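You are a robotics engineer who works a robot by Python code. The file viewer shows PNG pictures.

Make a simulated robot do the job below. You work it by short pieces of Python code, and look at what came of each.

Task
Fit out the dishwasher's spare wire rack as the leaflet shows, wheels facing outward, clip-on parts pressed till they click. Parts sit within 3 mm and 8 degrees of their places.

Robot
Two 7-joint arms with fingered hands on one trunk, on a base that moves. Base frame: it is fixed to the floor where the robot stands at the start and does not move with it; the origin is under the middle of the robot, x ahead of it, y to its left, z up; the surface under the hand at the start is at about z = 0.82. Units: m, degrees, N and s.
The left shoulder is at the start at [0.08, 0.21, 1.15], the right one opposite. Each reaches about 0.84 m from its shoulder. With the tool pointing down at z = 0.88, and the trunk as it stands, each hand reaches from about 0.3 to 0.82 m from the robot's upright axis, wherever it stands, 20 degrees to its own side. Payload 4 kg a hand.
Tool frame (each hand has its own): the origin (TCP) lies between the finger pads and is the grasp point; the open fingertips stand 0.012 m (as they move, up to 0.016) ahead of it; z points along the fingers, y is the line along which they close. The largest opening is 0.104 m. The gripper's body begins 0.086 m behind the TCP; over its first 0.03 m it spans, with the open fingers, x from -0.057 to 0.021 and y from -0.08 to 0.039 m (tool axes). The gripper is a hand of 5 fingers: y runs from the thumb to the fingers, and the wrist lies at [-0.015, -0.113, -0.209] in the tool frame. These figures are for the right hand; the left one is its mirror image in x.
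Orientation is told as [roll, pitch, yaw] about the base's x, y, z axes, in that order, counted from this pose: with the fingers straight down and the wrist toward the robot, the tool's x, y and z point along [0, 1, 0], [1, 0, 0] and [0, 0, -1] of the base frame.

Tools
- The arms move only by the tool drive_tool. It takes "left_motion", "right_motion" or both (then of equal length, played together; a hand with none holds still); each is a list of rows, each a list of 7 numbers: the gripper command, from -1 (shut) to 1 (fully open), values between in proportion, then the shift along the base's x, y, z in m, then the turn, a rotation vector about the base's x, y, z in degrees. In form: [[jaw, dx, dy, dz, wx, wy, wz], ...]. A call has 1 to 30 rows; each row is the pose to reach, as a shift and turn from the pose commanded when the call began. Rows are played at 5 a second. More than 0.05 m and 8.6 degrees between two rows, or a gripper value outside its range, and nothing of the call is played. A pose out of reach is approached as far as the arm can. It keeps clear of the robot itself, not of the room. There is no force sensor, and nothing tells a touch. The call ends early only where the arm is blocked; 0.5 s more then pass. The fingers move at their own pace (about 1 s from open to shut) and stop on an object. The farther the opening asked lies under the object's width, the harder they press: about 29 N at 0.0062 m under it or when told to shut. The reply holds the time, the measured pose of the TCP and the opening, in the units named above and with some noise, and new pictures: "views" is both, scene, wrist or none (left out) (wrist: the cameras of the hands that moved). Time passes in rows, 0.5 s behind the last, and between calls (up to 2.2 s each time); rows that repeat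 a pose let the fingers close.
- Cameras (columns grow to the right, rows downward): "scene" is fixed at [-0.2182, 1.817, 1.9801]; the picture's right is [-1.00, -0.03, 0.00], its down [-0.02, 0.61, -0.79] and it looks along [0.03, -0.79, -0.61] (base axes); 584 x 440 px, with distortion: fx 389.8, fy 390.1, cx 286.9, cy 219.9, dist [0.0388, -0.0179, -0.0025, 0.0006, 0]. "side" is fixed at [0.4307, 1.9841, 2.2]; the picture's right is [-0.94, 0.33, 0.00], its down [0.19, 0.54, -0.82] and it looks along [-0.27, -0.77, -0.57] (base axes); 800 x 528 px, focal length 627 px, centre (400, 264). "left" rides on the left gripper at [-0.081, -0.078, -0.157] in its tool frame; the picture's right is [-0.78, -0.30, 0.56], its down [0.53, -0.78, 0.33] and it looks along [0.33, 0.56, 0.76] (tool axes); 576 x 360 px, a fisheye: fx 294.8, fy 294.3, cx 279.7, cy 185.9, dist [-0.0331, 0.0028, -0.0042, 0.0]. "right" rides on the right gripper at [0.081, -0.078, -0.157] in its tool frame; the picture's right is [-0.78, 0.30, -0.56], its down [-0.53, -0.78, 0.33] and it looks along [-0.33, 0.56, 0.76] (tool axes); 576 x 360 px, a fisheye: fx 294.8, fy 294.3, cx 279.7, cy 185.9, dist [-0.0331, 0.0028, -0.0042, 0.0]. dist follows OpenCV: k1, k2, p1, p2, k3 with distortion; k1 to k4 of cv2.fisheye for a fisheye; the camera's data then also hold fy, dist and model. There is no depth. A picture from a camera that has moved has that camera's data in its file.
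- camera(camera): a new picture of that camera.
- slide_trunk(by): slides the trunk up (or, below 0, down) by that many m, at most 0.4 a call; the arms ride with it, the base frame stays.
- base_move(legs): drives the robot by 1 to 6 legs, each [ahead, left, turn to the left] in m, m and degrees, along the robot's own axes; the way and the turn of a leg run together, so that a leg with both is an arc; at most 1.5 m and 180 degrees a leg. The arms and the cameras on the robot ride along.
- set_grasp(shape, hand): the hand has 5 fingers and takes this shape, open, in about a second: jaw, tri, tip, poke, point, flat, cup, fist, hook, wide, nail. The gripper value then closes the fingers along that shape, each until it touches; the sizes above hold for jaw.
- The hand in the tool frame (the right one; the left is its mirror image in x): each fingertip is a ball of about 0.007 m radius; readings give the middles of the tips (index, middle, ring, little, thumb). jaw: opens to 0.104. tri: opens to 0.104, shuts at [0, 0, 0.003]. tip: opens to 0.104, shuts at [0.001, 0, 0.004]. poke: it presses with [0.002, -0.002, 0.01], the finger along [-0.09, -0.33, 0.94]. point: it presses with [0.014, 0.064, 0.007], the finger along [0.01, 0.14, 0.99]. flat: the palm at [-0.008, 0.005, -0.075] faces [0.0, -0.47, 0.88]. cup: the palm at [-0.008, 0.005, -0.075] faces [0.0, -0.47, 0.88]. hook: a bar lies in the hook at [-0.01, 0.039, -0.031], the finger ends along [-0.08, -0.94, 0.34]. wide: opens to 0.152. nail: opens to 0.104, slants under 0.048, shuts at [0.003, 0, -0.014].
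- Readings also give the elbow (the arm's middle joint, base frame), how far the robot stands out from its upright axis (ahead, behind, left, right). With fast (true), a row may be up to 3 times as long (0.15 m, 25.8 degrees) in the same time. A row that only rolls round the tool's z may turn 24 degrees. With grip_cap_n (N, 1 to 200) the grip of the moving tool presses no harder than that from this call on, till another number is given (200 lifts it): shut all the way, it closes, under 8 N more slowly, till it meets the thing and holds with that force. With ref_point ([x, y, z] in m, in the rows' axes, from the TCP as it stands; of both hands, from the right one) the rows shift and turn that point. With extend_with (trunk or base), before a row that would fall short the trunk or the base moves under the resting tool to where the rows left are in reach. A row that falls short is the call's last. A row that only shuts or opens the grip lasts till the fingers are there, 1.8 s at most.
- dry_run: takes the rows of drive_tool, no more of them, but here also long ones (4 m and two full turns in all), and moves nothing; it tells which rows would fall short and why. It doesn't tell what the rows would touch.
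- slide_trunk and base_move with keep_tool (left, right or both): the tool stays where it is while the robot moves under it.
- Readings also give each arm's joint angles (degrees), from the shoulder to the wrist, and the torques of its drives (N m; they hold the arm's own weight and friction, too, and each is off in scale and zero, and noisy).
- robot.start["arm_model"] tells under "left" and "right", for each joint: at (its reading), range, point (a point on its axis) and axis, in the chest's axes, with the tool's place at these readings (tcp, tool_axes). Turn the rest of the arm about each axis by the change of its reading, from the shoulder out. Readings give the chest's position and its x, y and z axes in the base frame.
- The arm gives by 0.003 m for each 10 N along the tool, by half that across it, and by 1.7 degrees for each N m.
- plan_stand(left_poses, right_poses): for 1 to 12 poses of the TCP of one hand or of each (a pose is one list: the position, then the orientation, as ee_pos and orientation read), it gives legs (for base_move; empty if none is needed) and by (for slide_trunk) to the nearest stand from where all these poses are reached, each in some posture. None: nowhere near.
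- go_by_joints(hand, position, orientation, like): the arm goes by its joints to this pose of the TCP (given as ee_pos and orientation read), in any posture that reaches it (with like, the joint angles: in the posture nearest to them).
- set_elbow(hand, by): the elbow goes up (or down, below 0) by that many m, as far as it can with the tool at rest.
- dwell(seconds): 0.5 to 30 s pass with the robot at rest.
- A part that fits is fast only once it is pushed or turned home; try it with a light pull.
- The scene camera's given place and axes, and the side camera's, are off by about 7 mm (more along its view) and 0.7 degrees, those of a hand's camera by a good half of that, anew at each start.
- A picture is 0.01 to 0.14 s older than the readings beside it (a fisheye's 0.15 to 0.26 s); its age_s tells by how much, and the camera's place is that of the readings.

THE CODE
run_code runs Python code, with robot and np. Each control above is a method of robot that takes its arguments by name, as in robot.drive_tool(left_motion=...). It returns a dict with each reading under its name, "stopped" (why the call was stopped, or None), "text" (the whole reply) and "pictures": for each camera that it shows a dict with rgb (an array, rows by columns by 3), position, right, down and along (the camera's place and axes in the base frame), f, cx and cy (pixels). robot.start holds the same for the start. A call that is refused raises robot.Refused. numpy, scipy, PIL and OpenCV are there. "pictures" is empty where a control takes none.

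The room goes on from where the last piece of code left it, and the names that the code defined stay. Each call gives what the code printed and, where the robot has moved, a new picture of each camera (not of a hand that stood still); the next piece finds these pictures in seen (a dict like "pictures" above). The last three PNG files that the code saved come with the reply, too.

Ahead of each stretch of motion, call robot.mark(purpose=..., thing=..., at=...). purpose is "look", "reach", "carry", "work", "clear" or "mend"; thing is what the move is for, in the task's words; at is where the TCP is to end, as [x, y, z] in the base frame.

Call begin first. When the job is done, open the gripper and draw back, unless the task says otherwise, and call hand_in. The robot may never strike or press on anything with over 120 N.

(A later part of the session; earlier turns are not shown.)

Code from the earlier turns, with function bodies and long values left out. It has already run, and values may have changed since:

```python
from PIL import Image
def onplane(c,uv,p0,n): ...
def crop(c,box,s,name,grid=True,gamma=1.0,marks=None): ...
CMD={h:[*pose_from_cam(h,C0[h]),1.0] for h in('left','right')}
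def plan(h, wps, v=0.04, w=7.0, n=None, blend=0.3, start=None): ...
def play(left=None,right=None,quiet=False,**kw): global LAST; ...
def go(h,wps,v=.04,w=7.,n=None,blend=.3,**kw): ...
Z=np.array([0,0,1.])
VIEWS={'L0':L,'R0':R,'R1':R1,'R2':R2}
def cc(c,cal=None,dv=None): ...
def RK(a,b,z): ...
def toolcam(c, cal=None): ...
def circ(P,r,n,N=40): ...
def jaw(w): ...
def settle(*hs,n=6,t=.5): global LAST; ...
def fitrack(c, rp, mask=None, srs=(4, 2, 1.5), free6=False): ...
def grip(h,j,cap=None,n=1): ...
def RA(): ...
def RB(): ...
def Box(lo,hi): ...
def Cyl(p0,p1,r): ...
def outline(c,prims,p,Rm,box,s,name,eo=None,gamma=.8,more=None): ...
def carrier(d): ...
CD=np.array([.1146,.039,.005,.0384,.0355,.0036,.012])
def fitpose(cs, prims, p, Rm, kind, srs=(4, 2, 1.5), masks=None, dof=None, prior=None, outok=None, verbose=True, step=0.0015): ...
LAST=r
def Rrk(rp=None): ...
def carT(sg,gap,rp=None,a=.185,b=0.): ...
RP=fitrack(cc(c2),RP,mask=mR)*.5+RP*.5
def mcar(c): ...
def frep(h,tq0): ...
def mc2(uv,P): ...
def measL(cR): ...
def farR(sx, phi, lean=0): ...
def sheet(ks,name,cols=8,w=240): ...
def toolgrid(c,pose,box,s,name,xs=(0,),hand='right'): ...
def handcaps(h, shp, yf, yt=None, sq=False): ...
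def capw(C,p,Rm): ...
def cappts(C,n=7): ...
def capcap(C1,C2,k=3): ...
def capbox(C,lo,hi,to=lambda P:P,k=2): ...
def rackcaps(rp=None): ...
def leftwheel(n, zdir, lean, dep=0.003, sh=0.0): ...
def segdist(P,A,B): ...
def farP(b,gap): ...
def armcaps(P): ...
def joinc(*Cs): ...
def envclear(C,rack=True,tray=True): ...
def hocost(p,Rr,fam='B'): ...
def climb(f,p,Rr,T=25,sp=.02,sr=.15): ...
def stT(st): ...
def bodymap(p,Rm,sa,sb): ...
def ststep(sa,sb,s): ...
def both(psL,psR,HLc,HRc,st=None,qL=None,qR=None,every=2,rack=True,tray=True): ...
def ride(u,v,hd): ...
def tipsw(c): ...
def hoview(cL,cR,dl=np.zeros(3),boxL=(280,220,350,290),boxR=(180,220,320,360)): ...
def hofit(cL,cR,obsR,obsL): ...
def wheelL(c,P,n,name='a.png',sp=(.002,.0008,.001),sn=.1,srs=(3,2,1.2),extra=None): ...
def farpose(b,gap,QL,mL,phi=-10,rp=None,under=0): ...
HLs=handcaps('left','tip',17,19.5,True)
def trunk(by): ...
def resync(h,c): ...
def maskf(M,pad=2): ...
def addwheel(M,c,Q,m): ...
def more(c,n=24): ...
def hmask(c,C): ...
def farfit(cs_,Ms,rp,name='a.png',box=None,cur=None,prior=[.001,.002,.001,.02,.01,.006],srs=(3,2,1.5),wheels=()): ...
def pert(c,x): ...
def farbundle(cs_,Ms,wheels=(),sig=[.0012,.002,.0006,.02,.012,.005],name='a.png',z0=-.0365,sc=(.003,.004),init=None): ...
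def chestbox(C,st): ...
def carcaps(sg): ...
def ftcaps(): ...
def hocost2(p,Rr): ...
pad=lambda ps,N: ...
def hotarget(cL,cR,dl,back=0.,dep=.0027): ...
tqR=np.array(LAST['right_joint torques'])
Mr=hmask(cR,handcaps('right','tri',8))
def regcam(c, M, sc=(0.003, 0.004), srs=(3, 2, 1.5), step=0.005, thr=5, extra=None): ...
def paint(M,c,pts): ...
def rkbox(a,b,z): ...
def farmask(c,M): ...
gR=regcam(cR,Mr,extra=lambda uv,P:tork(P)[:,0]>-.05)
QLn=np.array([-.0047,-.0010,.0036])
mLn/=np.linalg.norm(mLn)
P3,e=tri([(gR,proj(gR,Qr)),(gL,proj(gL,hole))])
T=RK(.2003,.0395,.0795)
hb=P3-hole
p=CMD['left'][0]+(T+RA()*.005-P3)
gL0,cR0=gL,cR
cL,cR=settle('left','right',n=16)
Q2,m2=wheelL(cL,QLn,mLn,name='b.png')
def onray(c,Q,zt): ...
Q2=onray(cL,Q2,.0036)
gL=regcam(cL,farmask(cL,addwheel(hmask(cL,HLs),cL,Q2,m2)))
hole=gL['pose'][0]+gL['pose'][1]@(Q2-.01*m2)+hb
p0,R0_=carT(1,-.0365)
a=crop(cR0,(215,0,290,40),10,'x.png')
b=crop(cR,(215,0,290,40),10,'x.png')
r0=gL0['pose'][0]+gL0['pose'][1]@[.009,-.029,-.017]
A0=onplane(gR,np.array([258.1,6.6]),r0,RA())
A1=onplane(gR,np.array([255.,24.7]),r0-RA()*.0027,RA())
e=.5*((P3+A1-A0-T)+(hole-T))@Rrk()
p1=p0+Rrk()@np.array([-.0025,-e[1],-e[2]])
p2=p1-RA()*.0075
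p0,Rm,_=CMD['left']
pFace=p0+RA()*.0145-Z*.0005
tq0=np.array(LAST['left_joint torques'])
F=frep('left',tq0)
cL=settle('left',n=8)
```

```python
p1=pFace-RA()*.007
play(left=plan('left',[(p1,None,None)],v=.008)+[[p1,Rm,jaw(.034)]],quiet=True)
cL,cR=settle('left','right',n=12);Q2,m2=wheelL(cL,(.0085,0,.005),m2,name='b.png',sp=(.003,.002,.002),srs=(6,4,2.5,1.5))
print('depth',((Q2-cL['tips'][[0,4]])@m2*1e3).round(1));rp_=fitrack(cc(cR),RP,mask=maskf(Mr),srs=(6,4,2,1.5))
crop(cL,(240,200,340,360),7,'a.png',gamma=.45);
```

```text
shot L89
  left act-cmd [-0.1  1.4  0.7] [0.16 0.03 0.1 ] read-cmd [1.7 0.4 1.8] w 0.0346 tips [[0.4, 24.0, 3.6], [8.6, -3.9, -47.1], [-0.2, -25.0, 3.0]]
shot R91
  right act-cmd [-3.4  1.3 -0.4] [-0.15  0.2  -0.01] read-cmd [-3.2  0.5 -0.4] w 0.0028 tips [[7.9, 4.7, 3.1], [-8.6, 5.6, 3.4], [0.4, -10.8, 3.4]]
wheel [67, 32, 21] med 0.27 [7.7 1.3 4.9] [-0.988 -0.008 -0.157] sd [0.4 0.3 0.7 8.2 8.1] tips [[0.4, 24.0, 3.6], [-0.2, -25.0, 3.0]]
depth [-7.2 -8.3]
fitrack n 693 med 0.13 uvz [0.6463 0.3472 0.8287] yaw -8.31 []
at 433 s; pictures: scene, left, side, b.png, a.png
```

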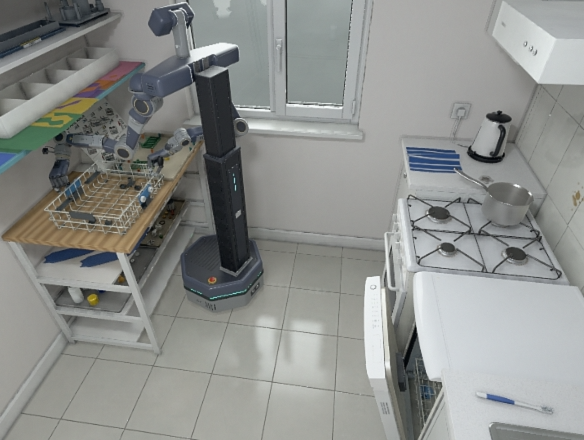

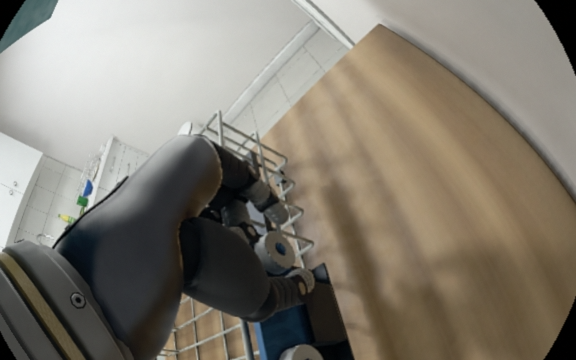

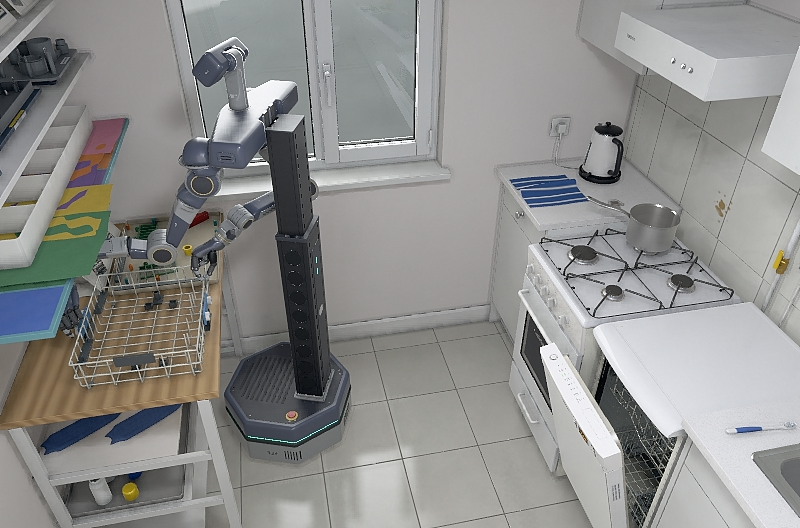

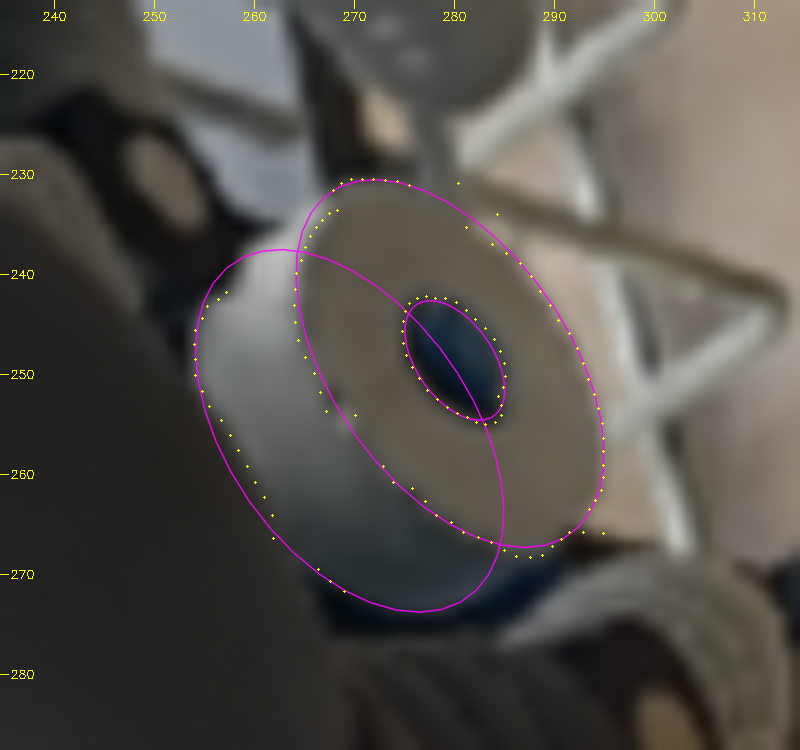

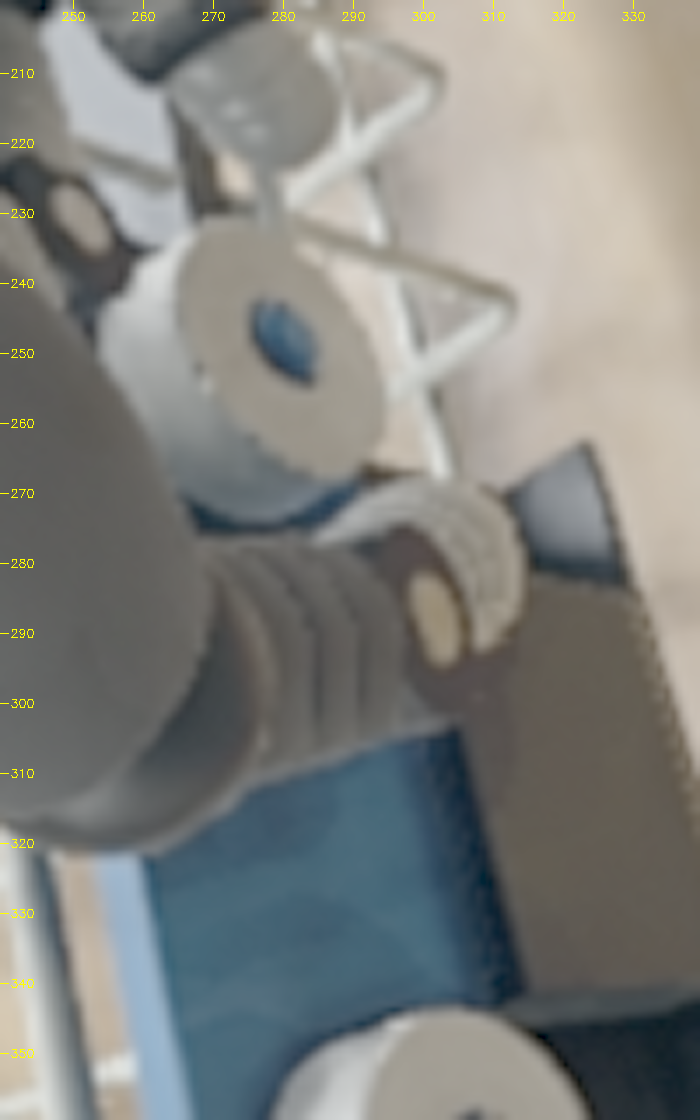

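```python
RP[:2]=rp_[:2];RP[3]=rp_[3]
p1=CMD['left'][0]-RA()*.0105+RB()*.0015;Rm=CMD['left'][1]
robot.mark(purpose='work',thing='wheel',at=p1.tolist())
play(left=plan('left',[(p1,None,None)],v=.006)+[[p1,Rm,-1]],grip_cap_n=12);tq0=np.array(LAST['left_joint torques']);print(np.array(LAST['left_fingertips'])[[0,4]]*1e3)
go('left',[(p1+RA()*.0055,None,None)],v=.004);frep('left',tq0)
cL=settle('left',n=8);crop(cL,(240,200,340,360),7,'a.png',gamma=.45);
```

```text
left t 435.2 pos [0.8805, 0.2845, 0.9121] [9.8, -8.3, 81.3] err mm [0.9 1.6 0.2] deg [ 0.2 -0.1  0. ] w 0.0212 q [15.6, 37.1, 10.9, 56.4, -52.7, -96.3, 78.4]
[[  0.1  18.2   3.9]
 [ -0.2 -19.1   2.7]]
left t 436.2 pos [0.8834, 0.2838, 0.9113] [10.0, -8.2, 81.4] err mm [-1.6  1.7 -0.6] deg [0.2 0.1 0.2] w 0.0207 q [15.8, 38.2, 10.9, 54.5, -52.8, -96.0, 79.0]
  F(a,b,z) [-3.4  0.6 -0.9] err [-1.9  1.4 -0.6] w 0.0207
shot L90
  left act-cmd [-0.4  1.2 -0.6] [0.25 0.13 0.24] read-cmd [-1.7  1.7 -0.6] w 0.0208 tips [[0.1, 18.2, 3.9], [8.8, -1.9, -59.0], [1.0, -19.5, 2.7]]
at 437 s; pictures: scene, left, side, a.png
```

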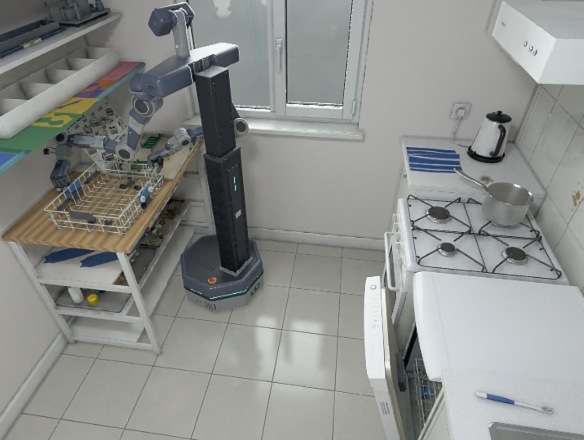

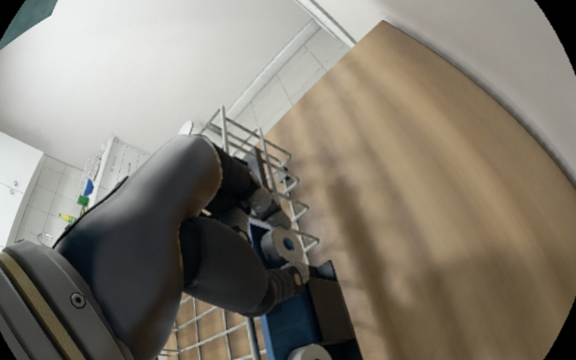

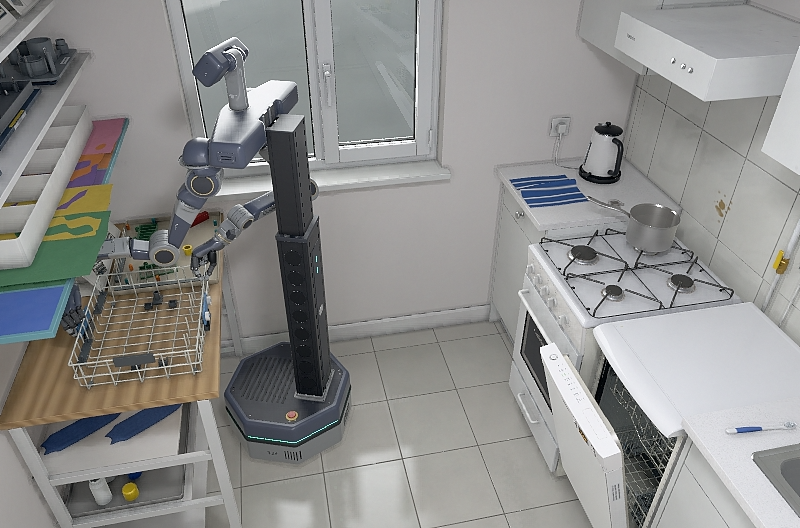

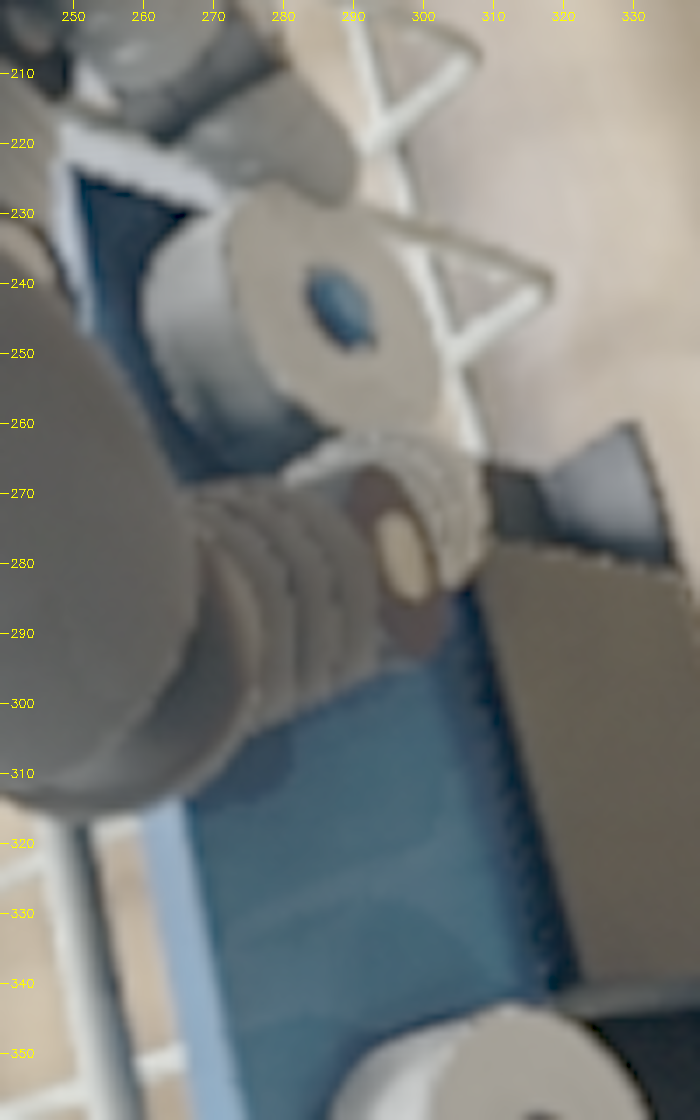

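```python
import inspect
import os
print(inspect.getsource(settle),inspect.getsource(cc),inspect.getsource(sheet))
print(os.listdir('.')[:100])
r=robot.camera(camera='side');Image.fromarray(r['pictures']['side']['rgb']).resize((1600,1056),Image.BICUBIC).save('a.png')
Image.fromarray(np.asarray(VIEWS['R81']['rgb']).astype(np.uint8)).resize((1440,900),Image.BICUBIC).save('b.png')
Image.fromarray(np.asarray(VIEWS['R73']['rgb']).astype(np.uint8)).resize((1440,900),Image.BICUBIC).save('c.png')
```

```text
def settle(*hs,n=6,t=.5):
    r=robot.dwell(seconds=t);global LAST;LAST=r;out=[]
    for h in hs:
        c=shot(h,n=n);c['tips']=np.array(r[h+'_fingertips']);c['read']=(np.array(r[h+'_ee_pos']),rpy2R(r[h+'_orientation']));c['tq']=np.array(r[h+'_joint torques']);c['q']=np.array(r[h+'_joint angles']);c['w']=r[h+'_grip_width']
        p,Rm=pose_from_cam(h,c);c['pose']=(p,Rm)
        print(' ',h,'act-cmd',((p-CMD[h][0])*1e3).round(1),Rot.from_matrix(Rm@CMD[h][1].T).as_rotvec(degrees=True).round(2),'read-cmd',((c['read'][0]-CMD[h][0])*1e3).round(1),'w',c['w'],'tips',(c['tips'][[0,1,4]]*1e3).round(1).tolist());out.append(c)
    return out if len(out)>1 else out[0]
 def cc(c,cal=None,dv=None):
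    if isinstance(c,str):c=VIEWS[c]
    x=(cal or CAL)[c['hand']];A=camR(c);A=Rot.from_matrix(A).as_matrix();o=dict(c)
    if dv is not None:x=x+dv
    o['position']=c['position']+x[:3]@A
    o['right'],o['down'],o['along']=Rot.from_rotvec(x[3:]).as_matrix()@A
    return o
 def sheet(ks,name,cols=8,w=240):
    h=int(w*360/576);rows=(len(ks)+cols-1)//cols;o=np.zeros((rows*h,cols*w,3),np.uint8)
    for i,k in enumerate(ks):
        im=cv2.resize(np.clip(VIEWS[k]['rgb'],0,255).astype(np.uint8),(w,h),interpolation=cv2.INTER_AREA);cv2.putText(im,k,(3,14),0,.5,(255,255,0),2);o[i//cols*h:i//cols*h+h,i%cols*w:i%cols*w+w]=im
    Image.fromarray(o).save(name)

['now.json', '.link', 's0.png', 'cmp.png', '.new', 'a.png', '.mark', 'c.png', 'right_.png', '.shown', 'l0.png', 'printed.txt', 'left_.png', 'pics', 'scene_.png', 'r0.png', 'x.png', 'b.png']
at 437 s; pictures: a.png, b.png, c.png
```

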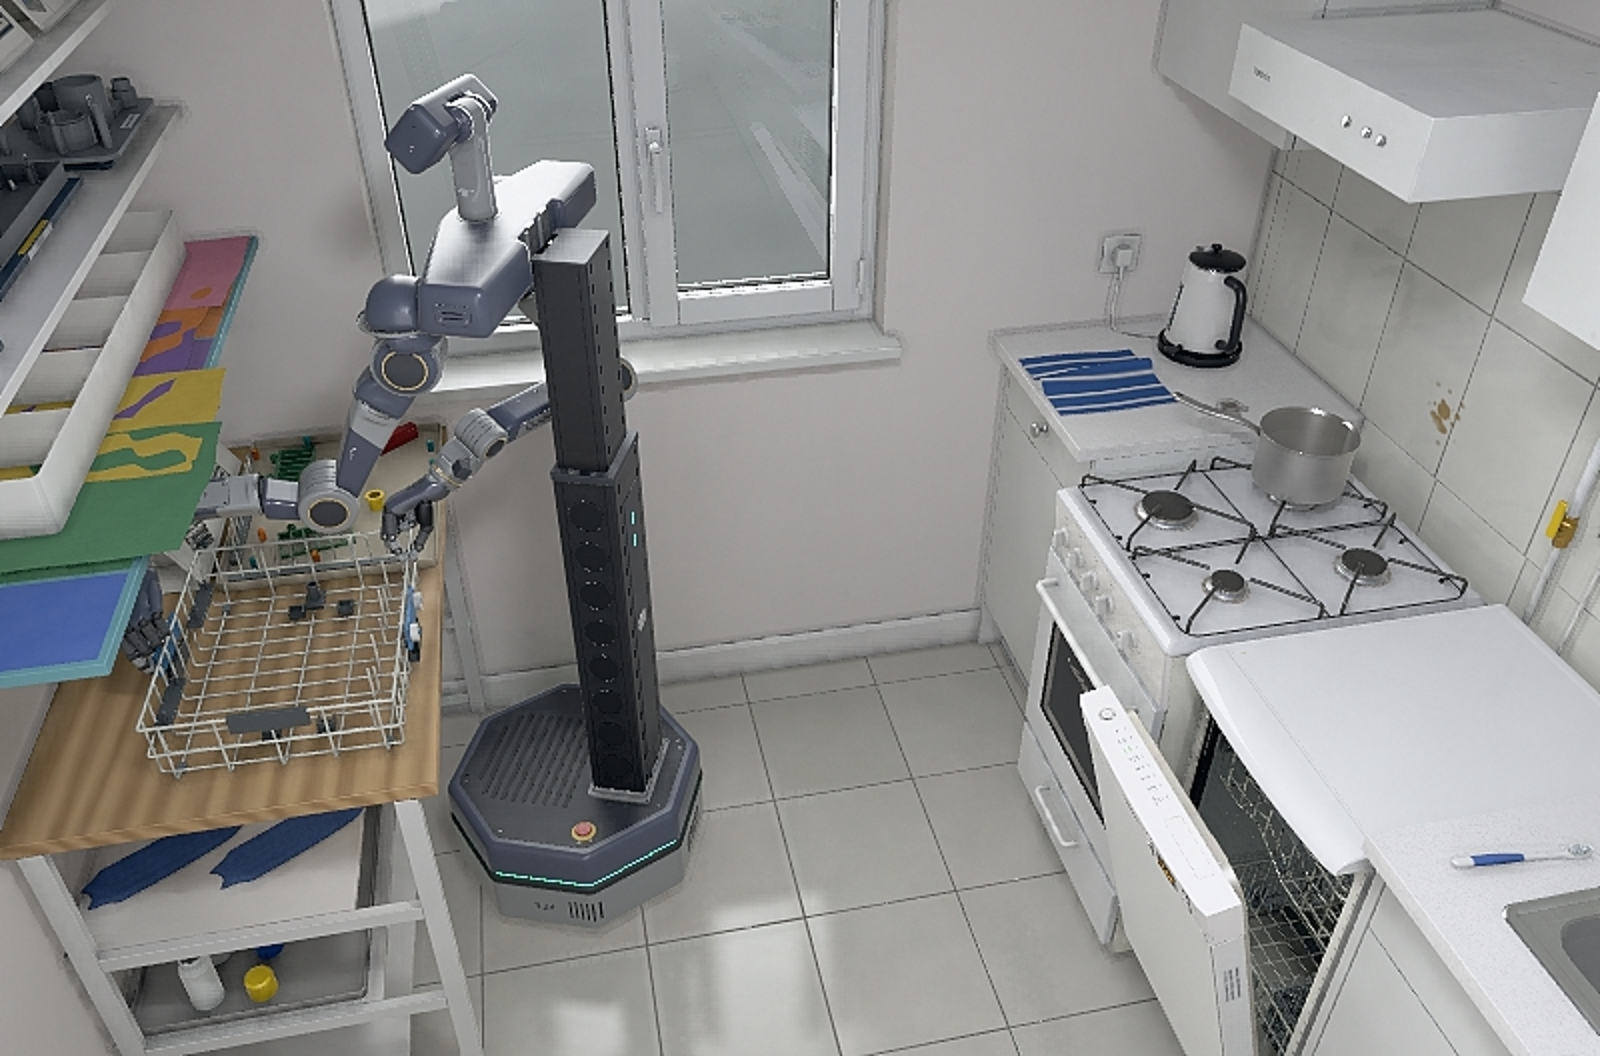

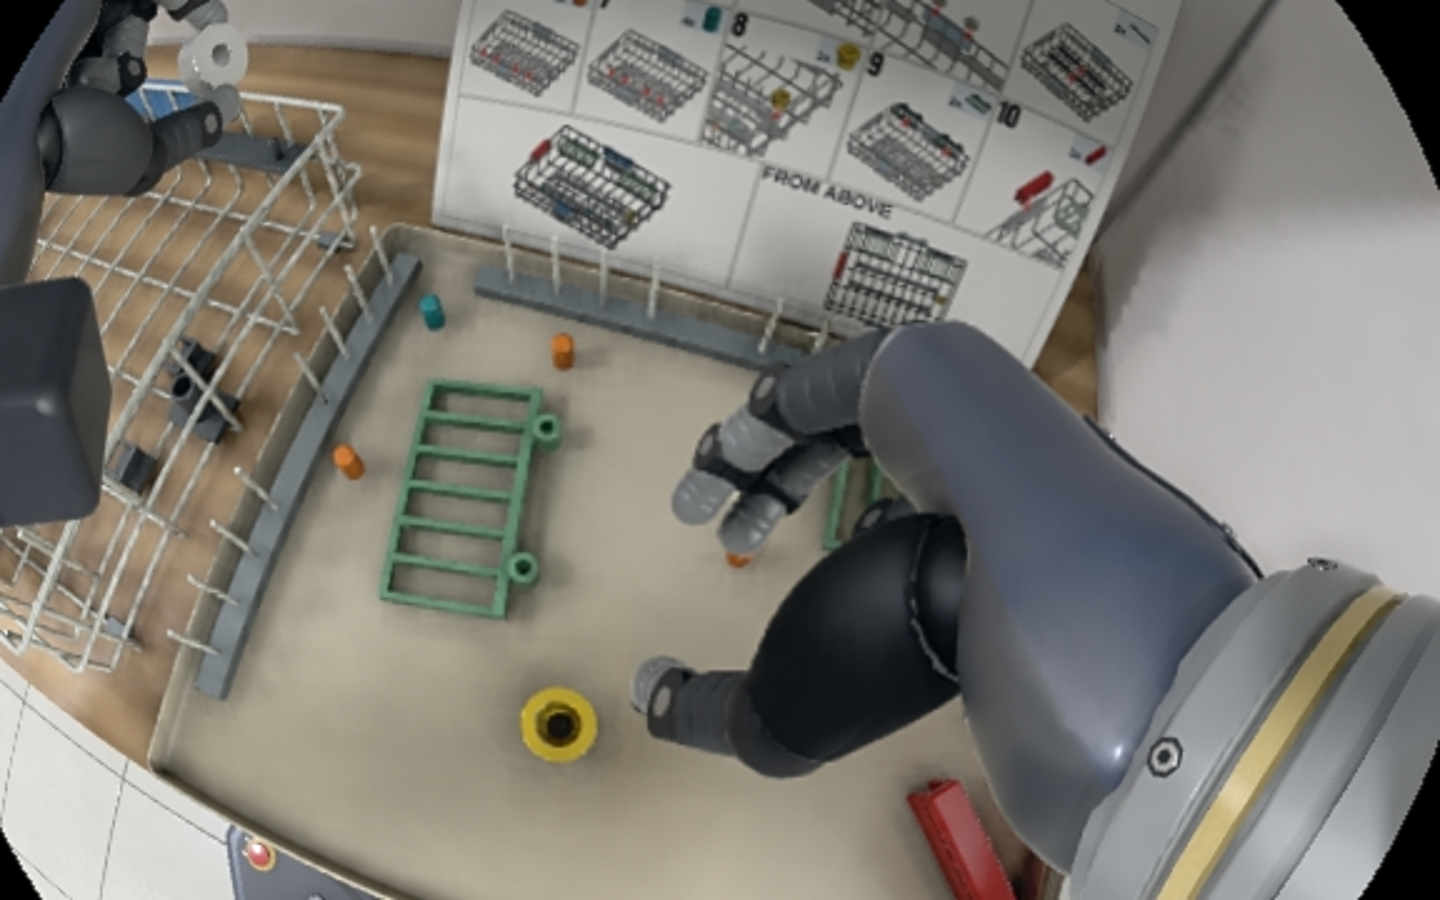

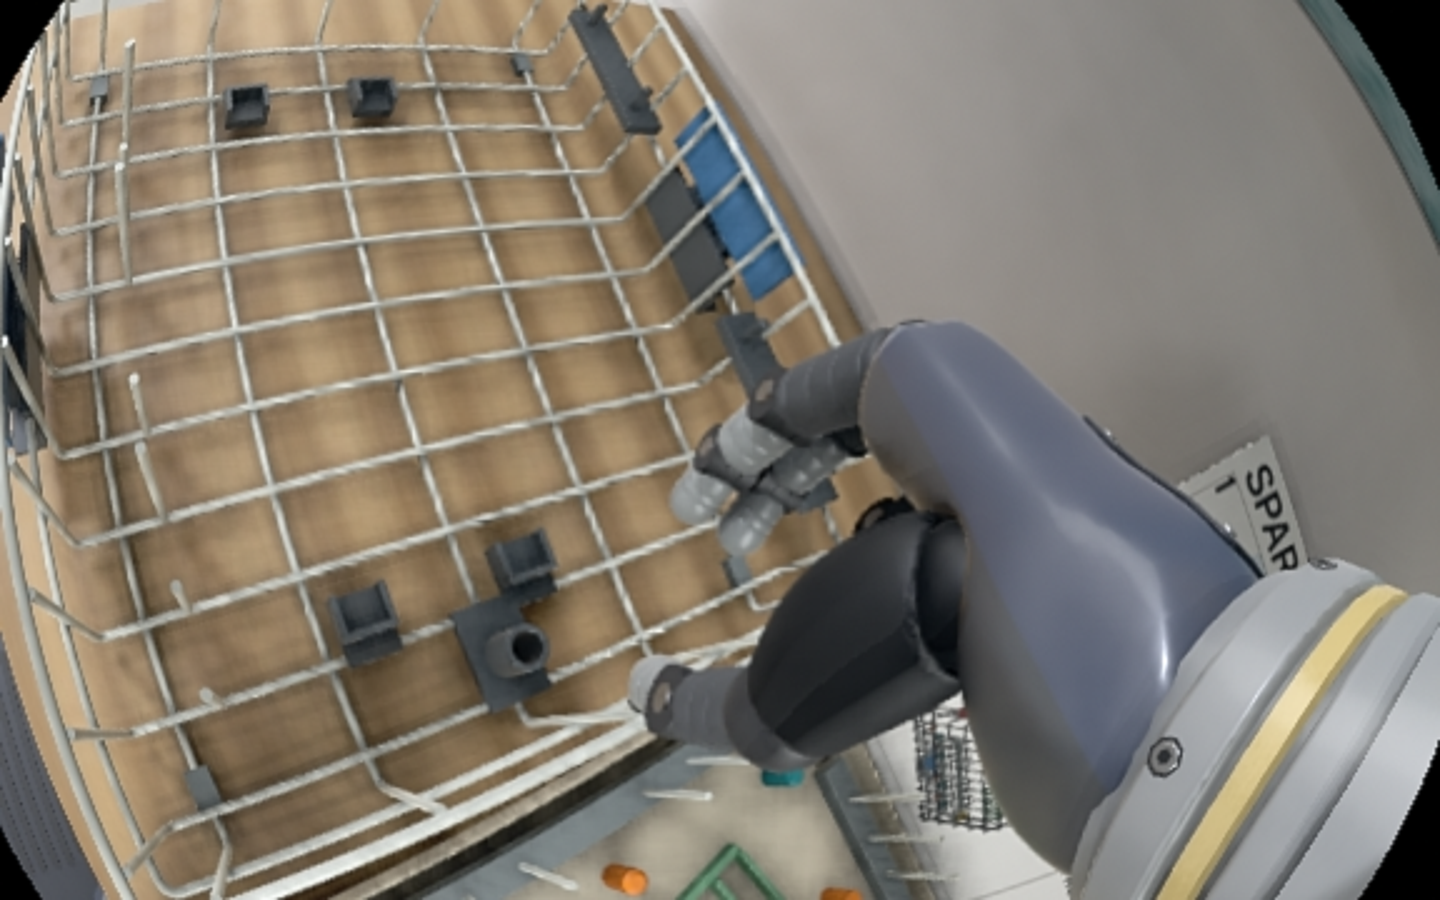

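```python
ks=[k for k in VIEWS if k[0]=='R'];sheet(ks[:48],'a.png');sheet(ks[48:],'b.png');ks=[k for k in VIEWS if k[0]=='L'];sheet(ks[:12]+ks[48:],'c.png')
```

```text
at 437 s; pictures: a.png, b.png, c.png
```

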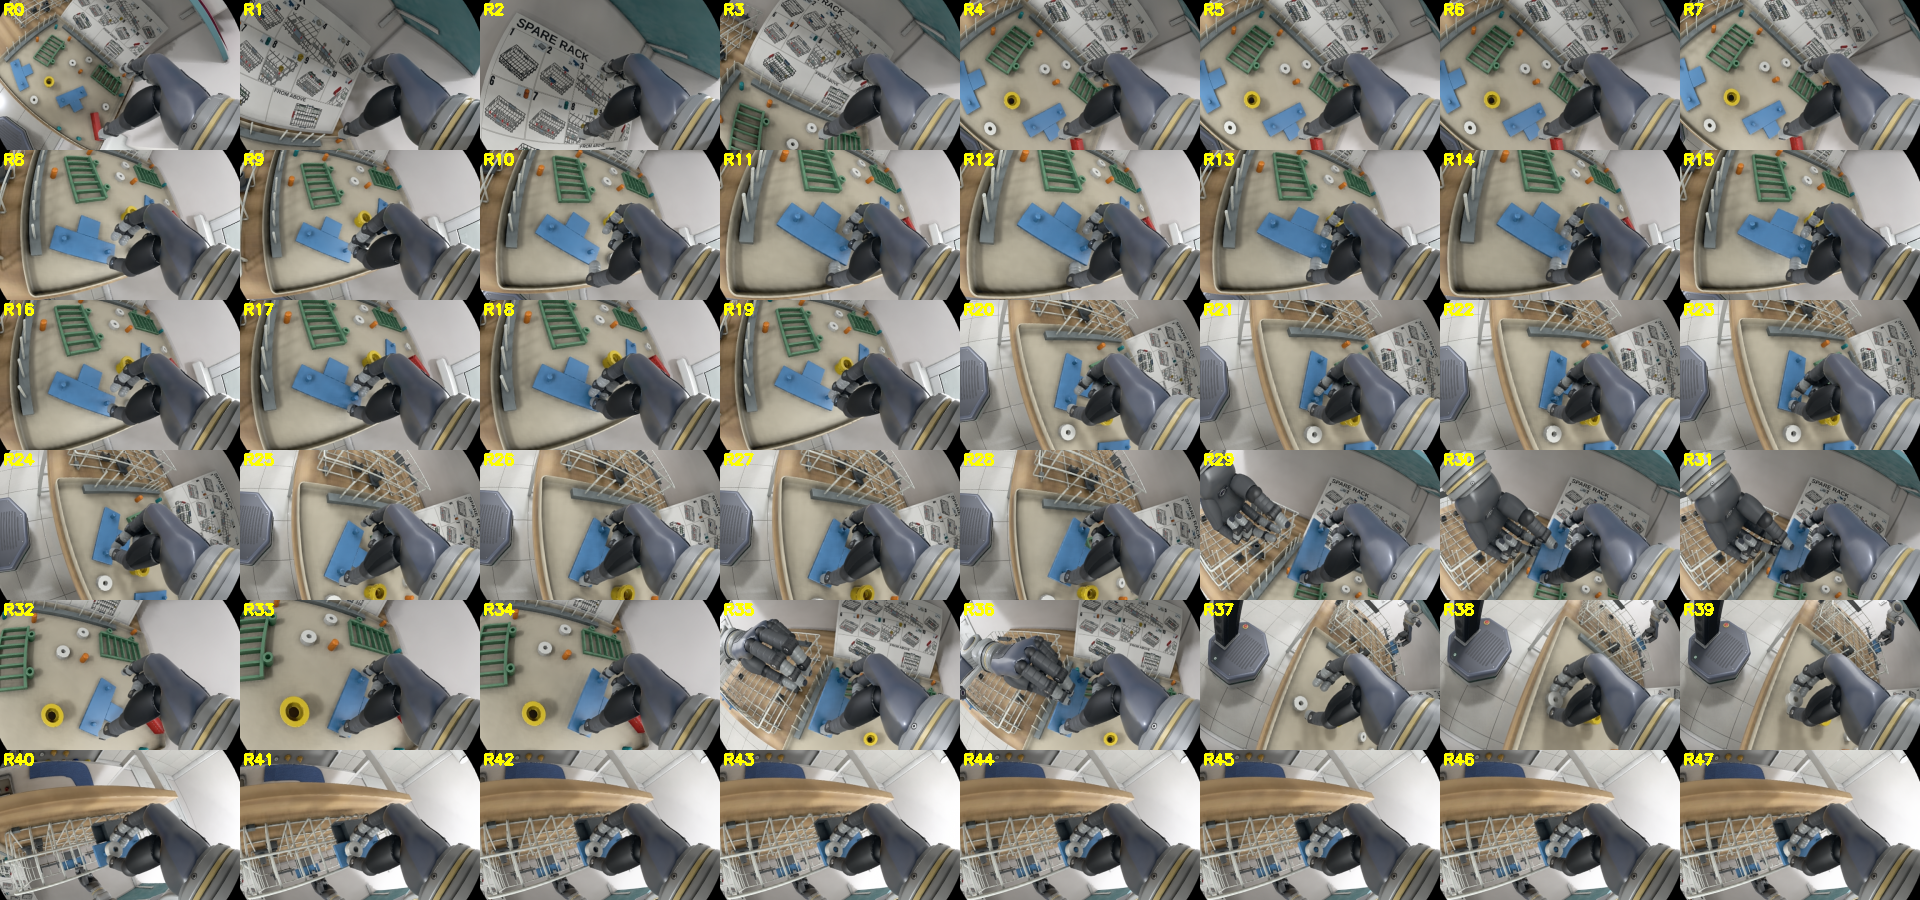

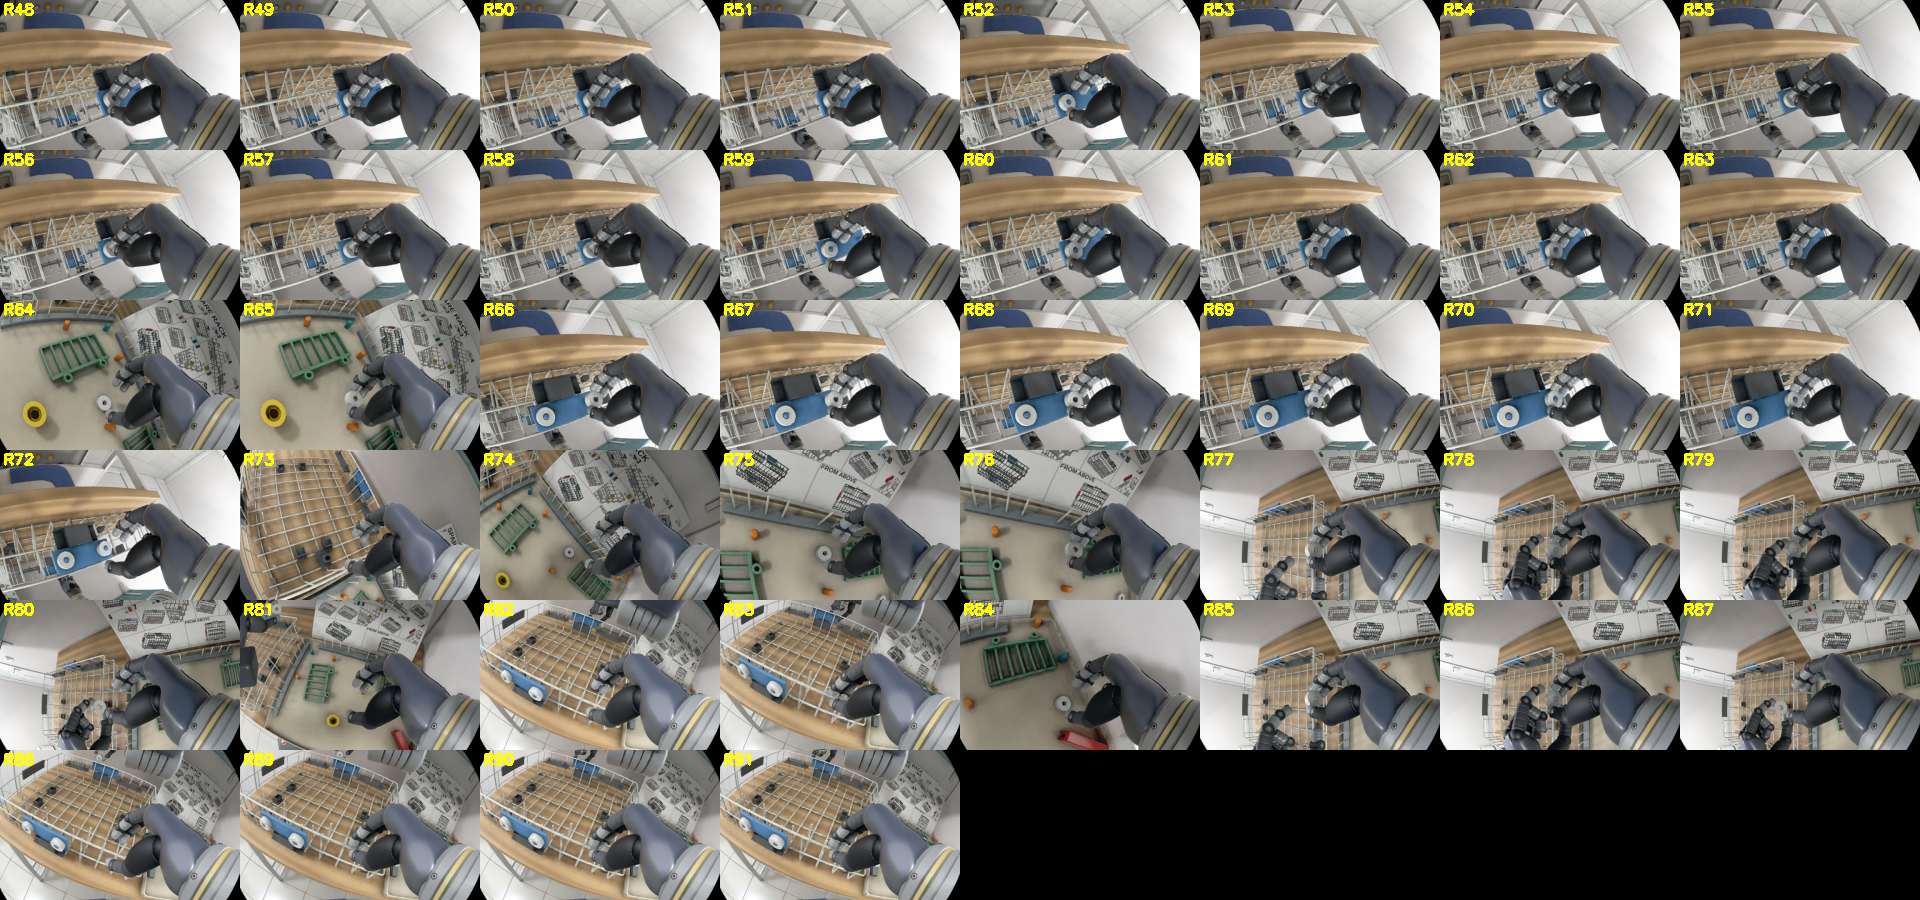

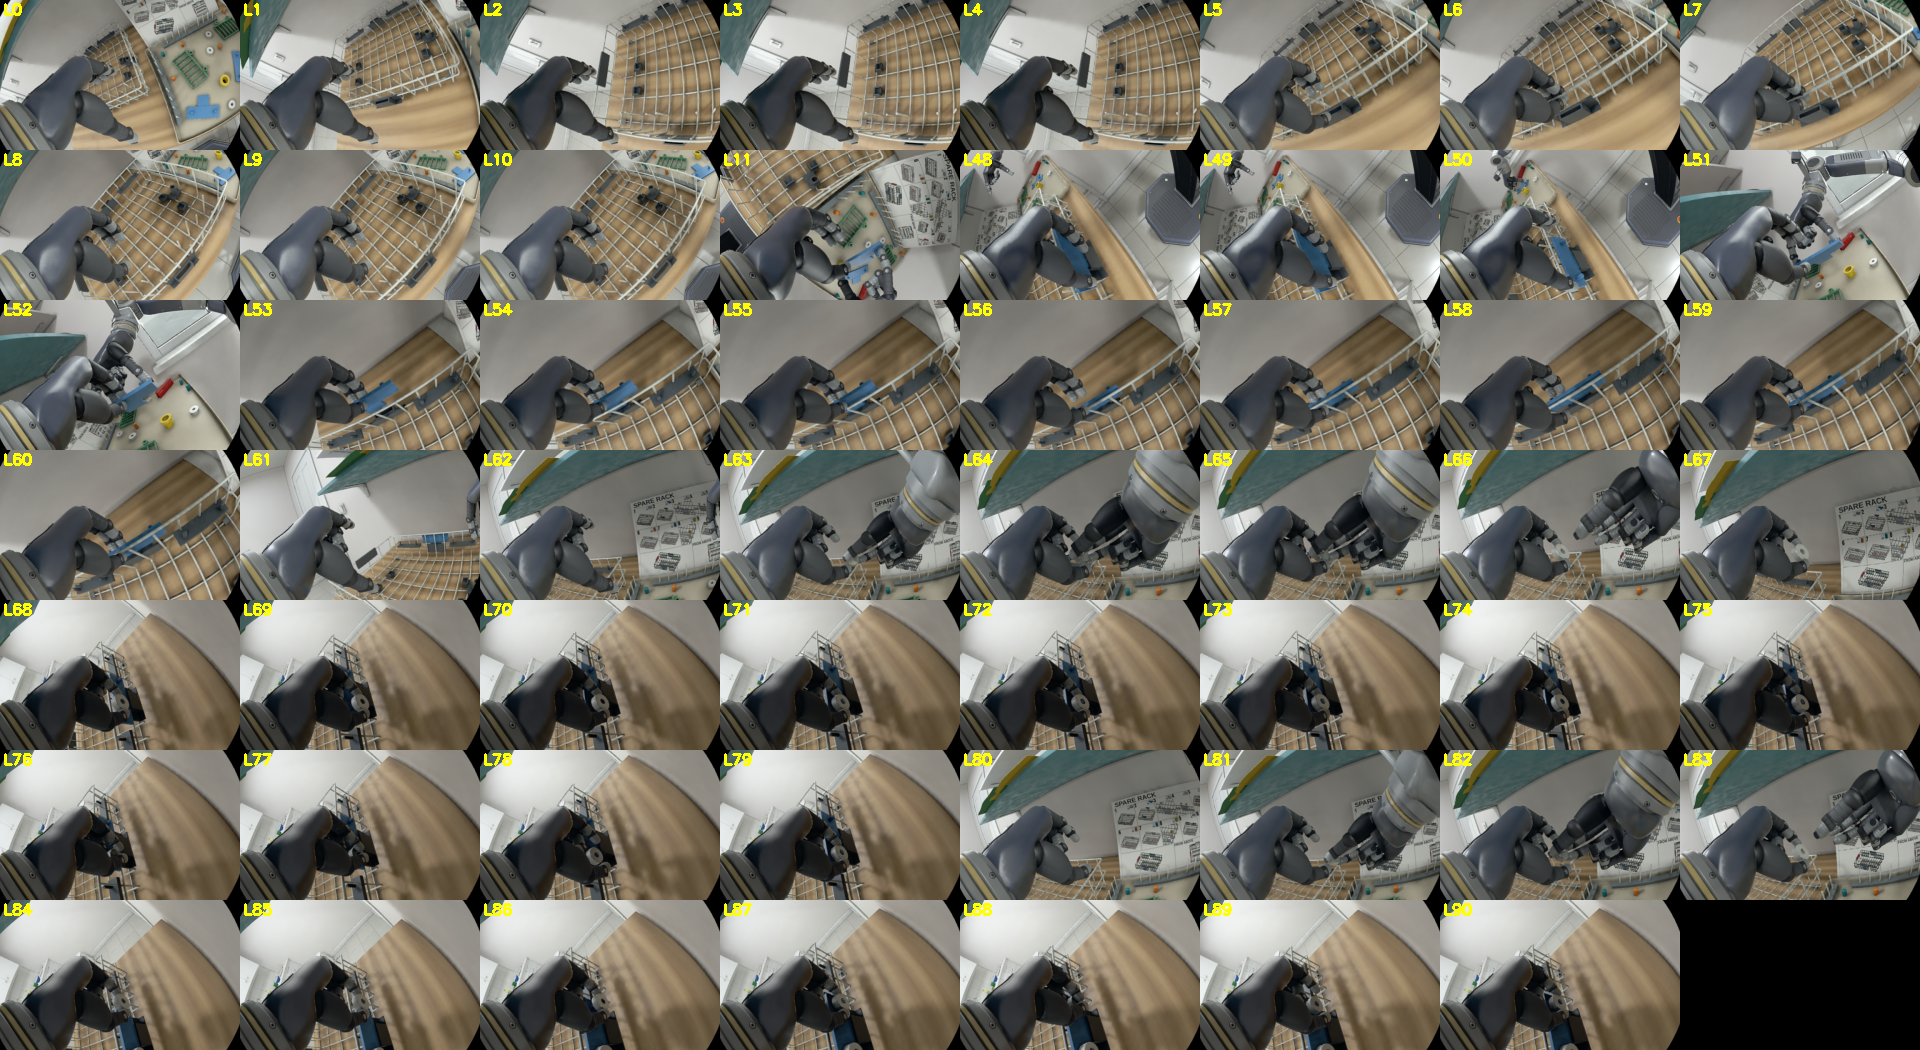

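```python
crop(VIEWS['R1'],(0,0,340,300),5,'a.png',grid=False,gamma=.8);crop(VIEWS['R2'],(0,60,400,360),4,'b.png',grid=False,gamma=.8);crop(VIEWS['R73'],(110,190,250,310),10,'c.png',gamma=.6);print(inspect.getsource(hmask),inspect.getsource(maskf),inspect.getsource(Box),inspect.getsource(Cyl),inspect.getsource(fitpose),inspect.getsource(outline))
```

```text
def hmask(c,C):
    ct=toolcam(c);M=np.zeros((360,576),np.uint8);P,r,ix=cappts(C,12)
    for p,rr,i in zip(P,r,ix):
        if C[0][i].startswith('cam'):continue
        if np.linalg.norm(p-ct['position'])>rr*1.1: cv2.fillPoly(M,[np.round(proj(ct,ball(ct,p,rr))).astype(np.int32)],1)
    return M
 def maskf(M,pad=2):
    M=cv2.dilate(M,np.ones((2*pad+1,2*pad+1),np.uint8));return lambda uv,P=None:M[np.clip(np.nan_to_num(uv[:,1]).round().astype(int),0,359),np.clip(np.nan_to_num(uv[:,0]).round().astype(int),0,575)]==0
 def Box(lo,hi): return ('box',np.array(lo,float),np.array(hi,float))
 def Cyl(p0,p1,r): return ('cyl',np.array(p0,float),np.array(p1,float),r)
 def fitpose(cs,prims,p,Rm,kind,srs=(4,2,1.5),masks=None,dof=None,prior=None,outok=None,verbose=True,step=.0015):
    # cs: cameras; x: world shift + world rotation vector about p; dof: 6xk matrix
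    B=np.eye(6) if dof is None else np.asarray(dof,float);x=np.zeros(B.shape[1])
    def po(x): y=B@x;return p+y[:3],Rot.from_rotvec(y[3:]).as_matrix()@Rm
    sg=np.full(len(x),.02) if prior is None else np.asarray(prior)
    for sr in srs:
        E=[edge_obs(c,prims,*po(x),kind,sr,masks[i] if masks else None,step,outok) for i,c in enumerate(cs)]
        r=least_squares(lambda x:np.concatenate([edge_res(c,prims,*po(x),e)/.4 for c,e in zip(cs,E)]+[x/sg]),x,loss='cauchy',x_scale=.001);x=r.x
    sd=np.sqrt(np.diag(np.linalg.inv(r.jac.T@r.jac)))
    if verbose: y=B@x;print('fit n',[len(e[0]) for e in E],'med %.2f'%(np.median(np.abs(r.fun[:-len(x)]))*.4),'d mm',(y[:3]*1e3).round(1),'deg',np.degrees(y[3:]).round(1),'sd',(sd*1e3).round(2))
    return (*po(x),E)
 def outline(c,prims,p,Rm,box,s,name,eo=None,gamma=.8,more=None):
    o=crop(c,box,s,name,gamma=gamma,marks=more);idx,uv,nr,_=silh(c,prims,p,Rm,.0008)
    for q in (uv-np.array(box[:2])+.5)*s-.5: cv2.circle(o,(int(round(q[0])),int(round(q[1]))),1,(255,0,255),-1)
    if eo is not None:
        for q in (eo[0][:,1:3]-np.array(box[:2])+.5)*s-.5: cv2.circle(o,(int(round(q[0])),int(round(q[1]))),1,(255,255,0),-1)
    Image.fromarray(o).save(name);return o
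at 437 s; pictures: a.png, b.png, c.png
```

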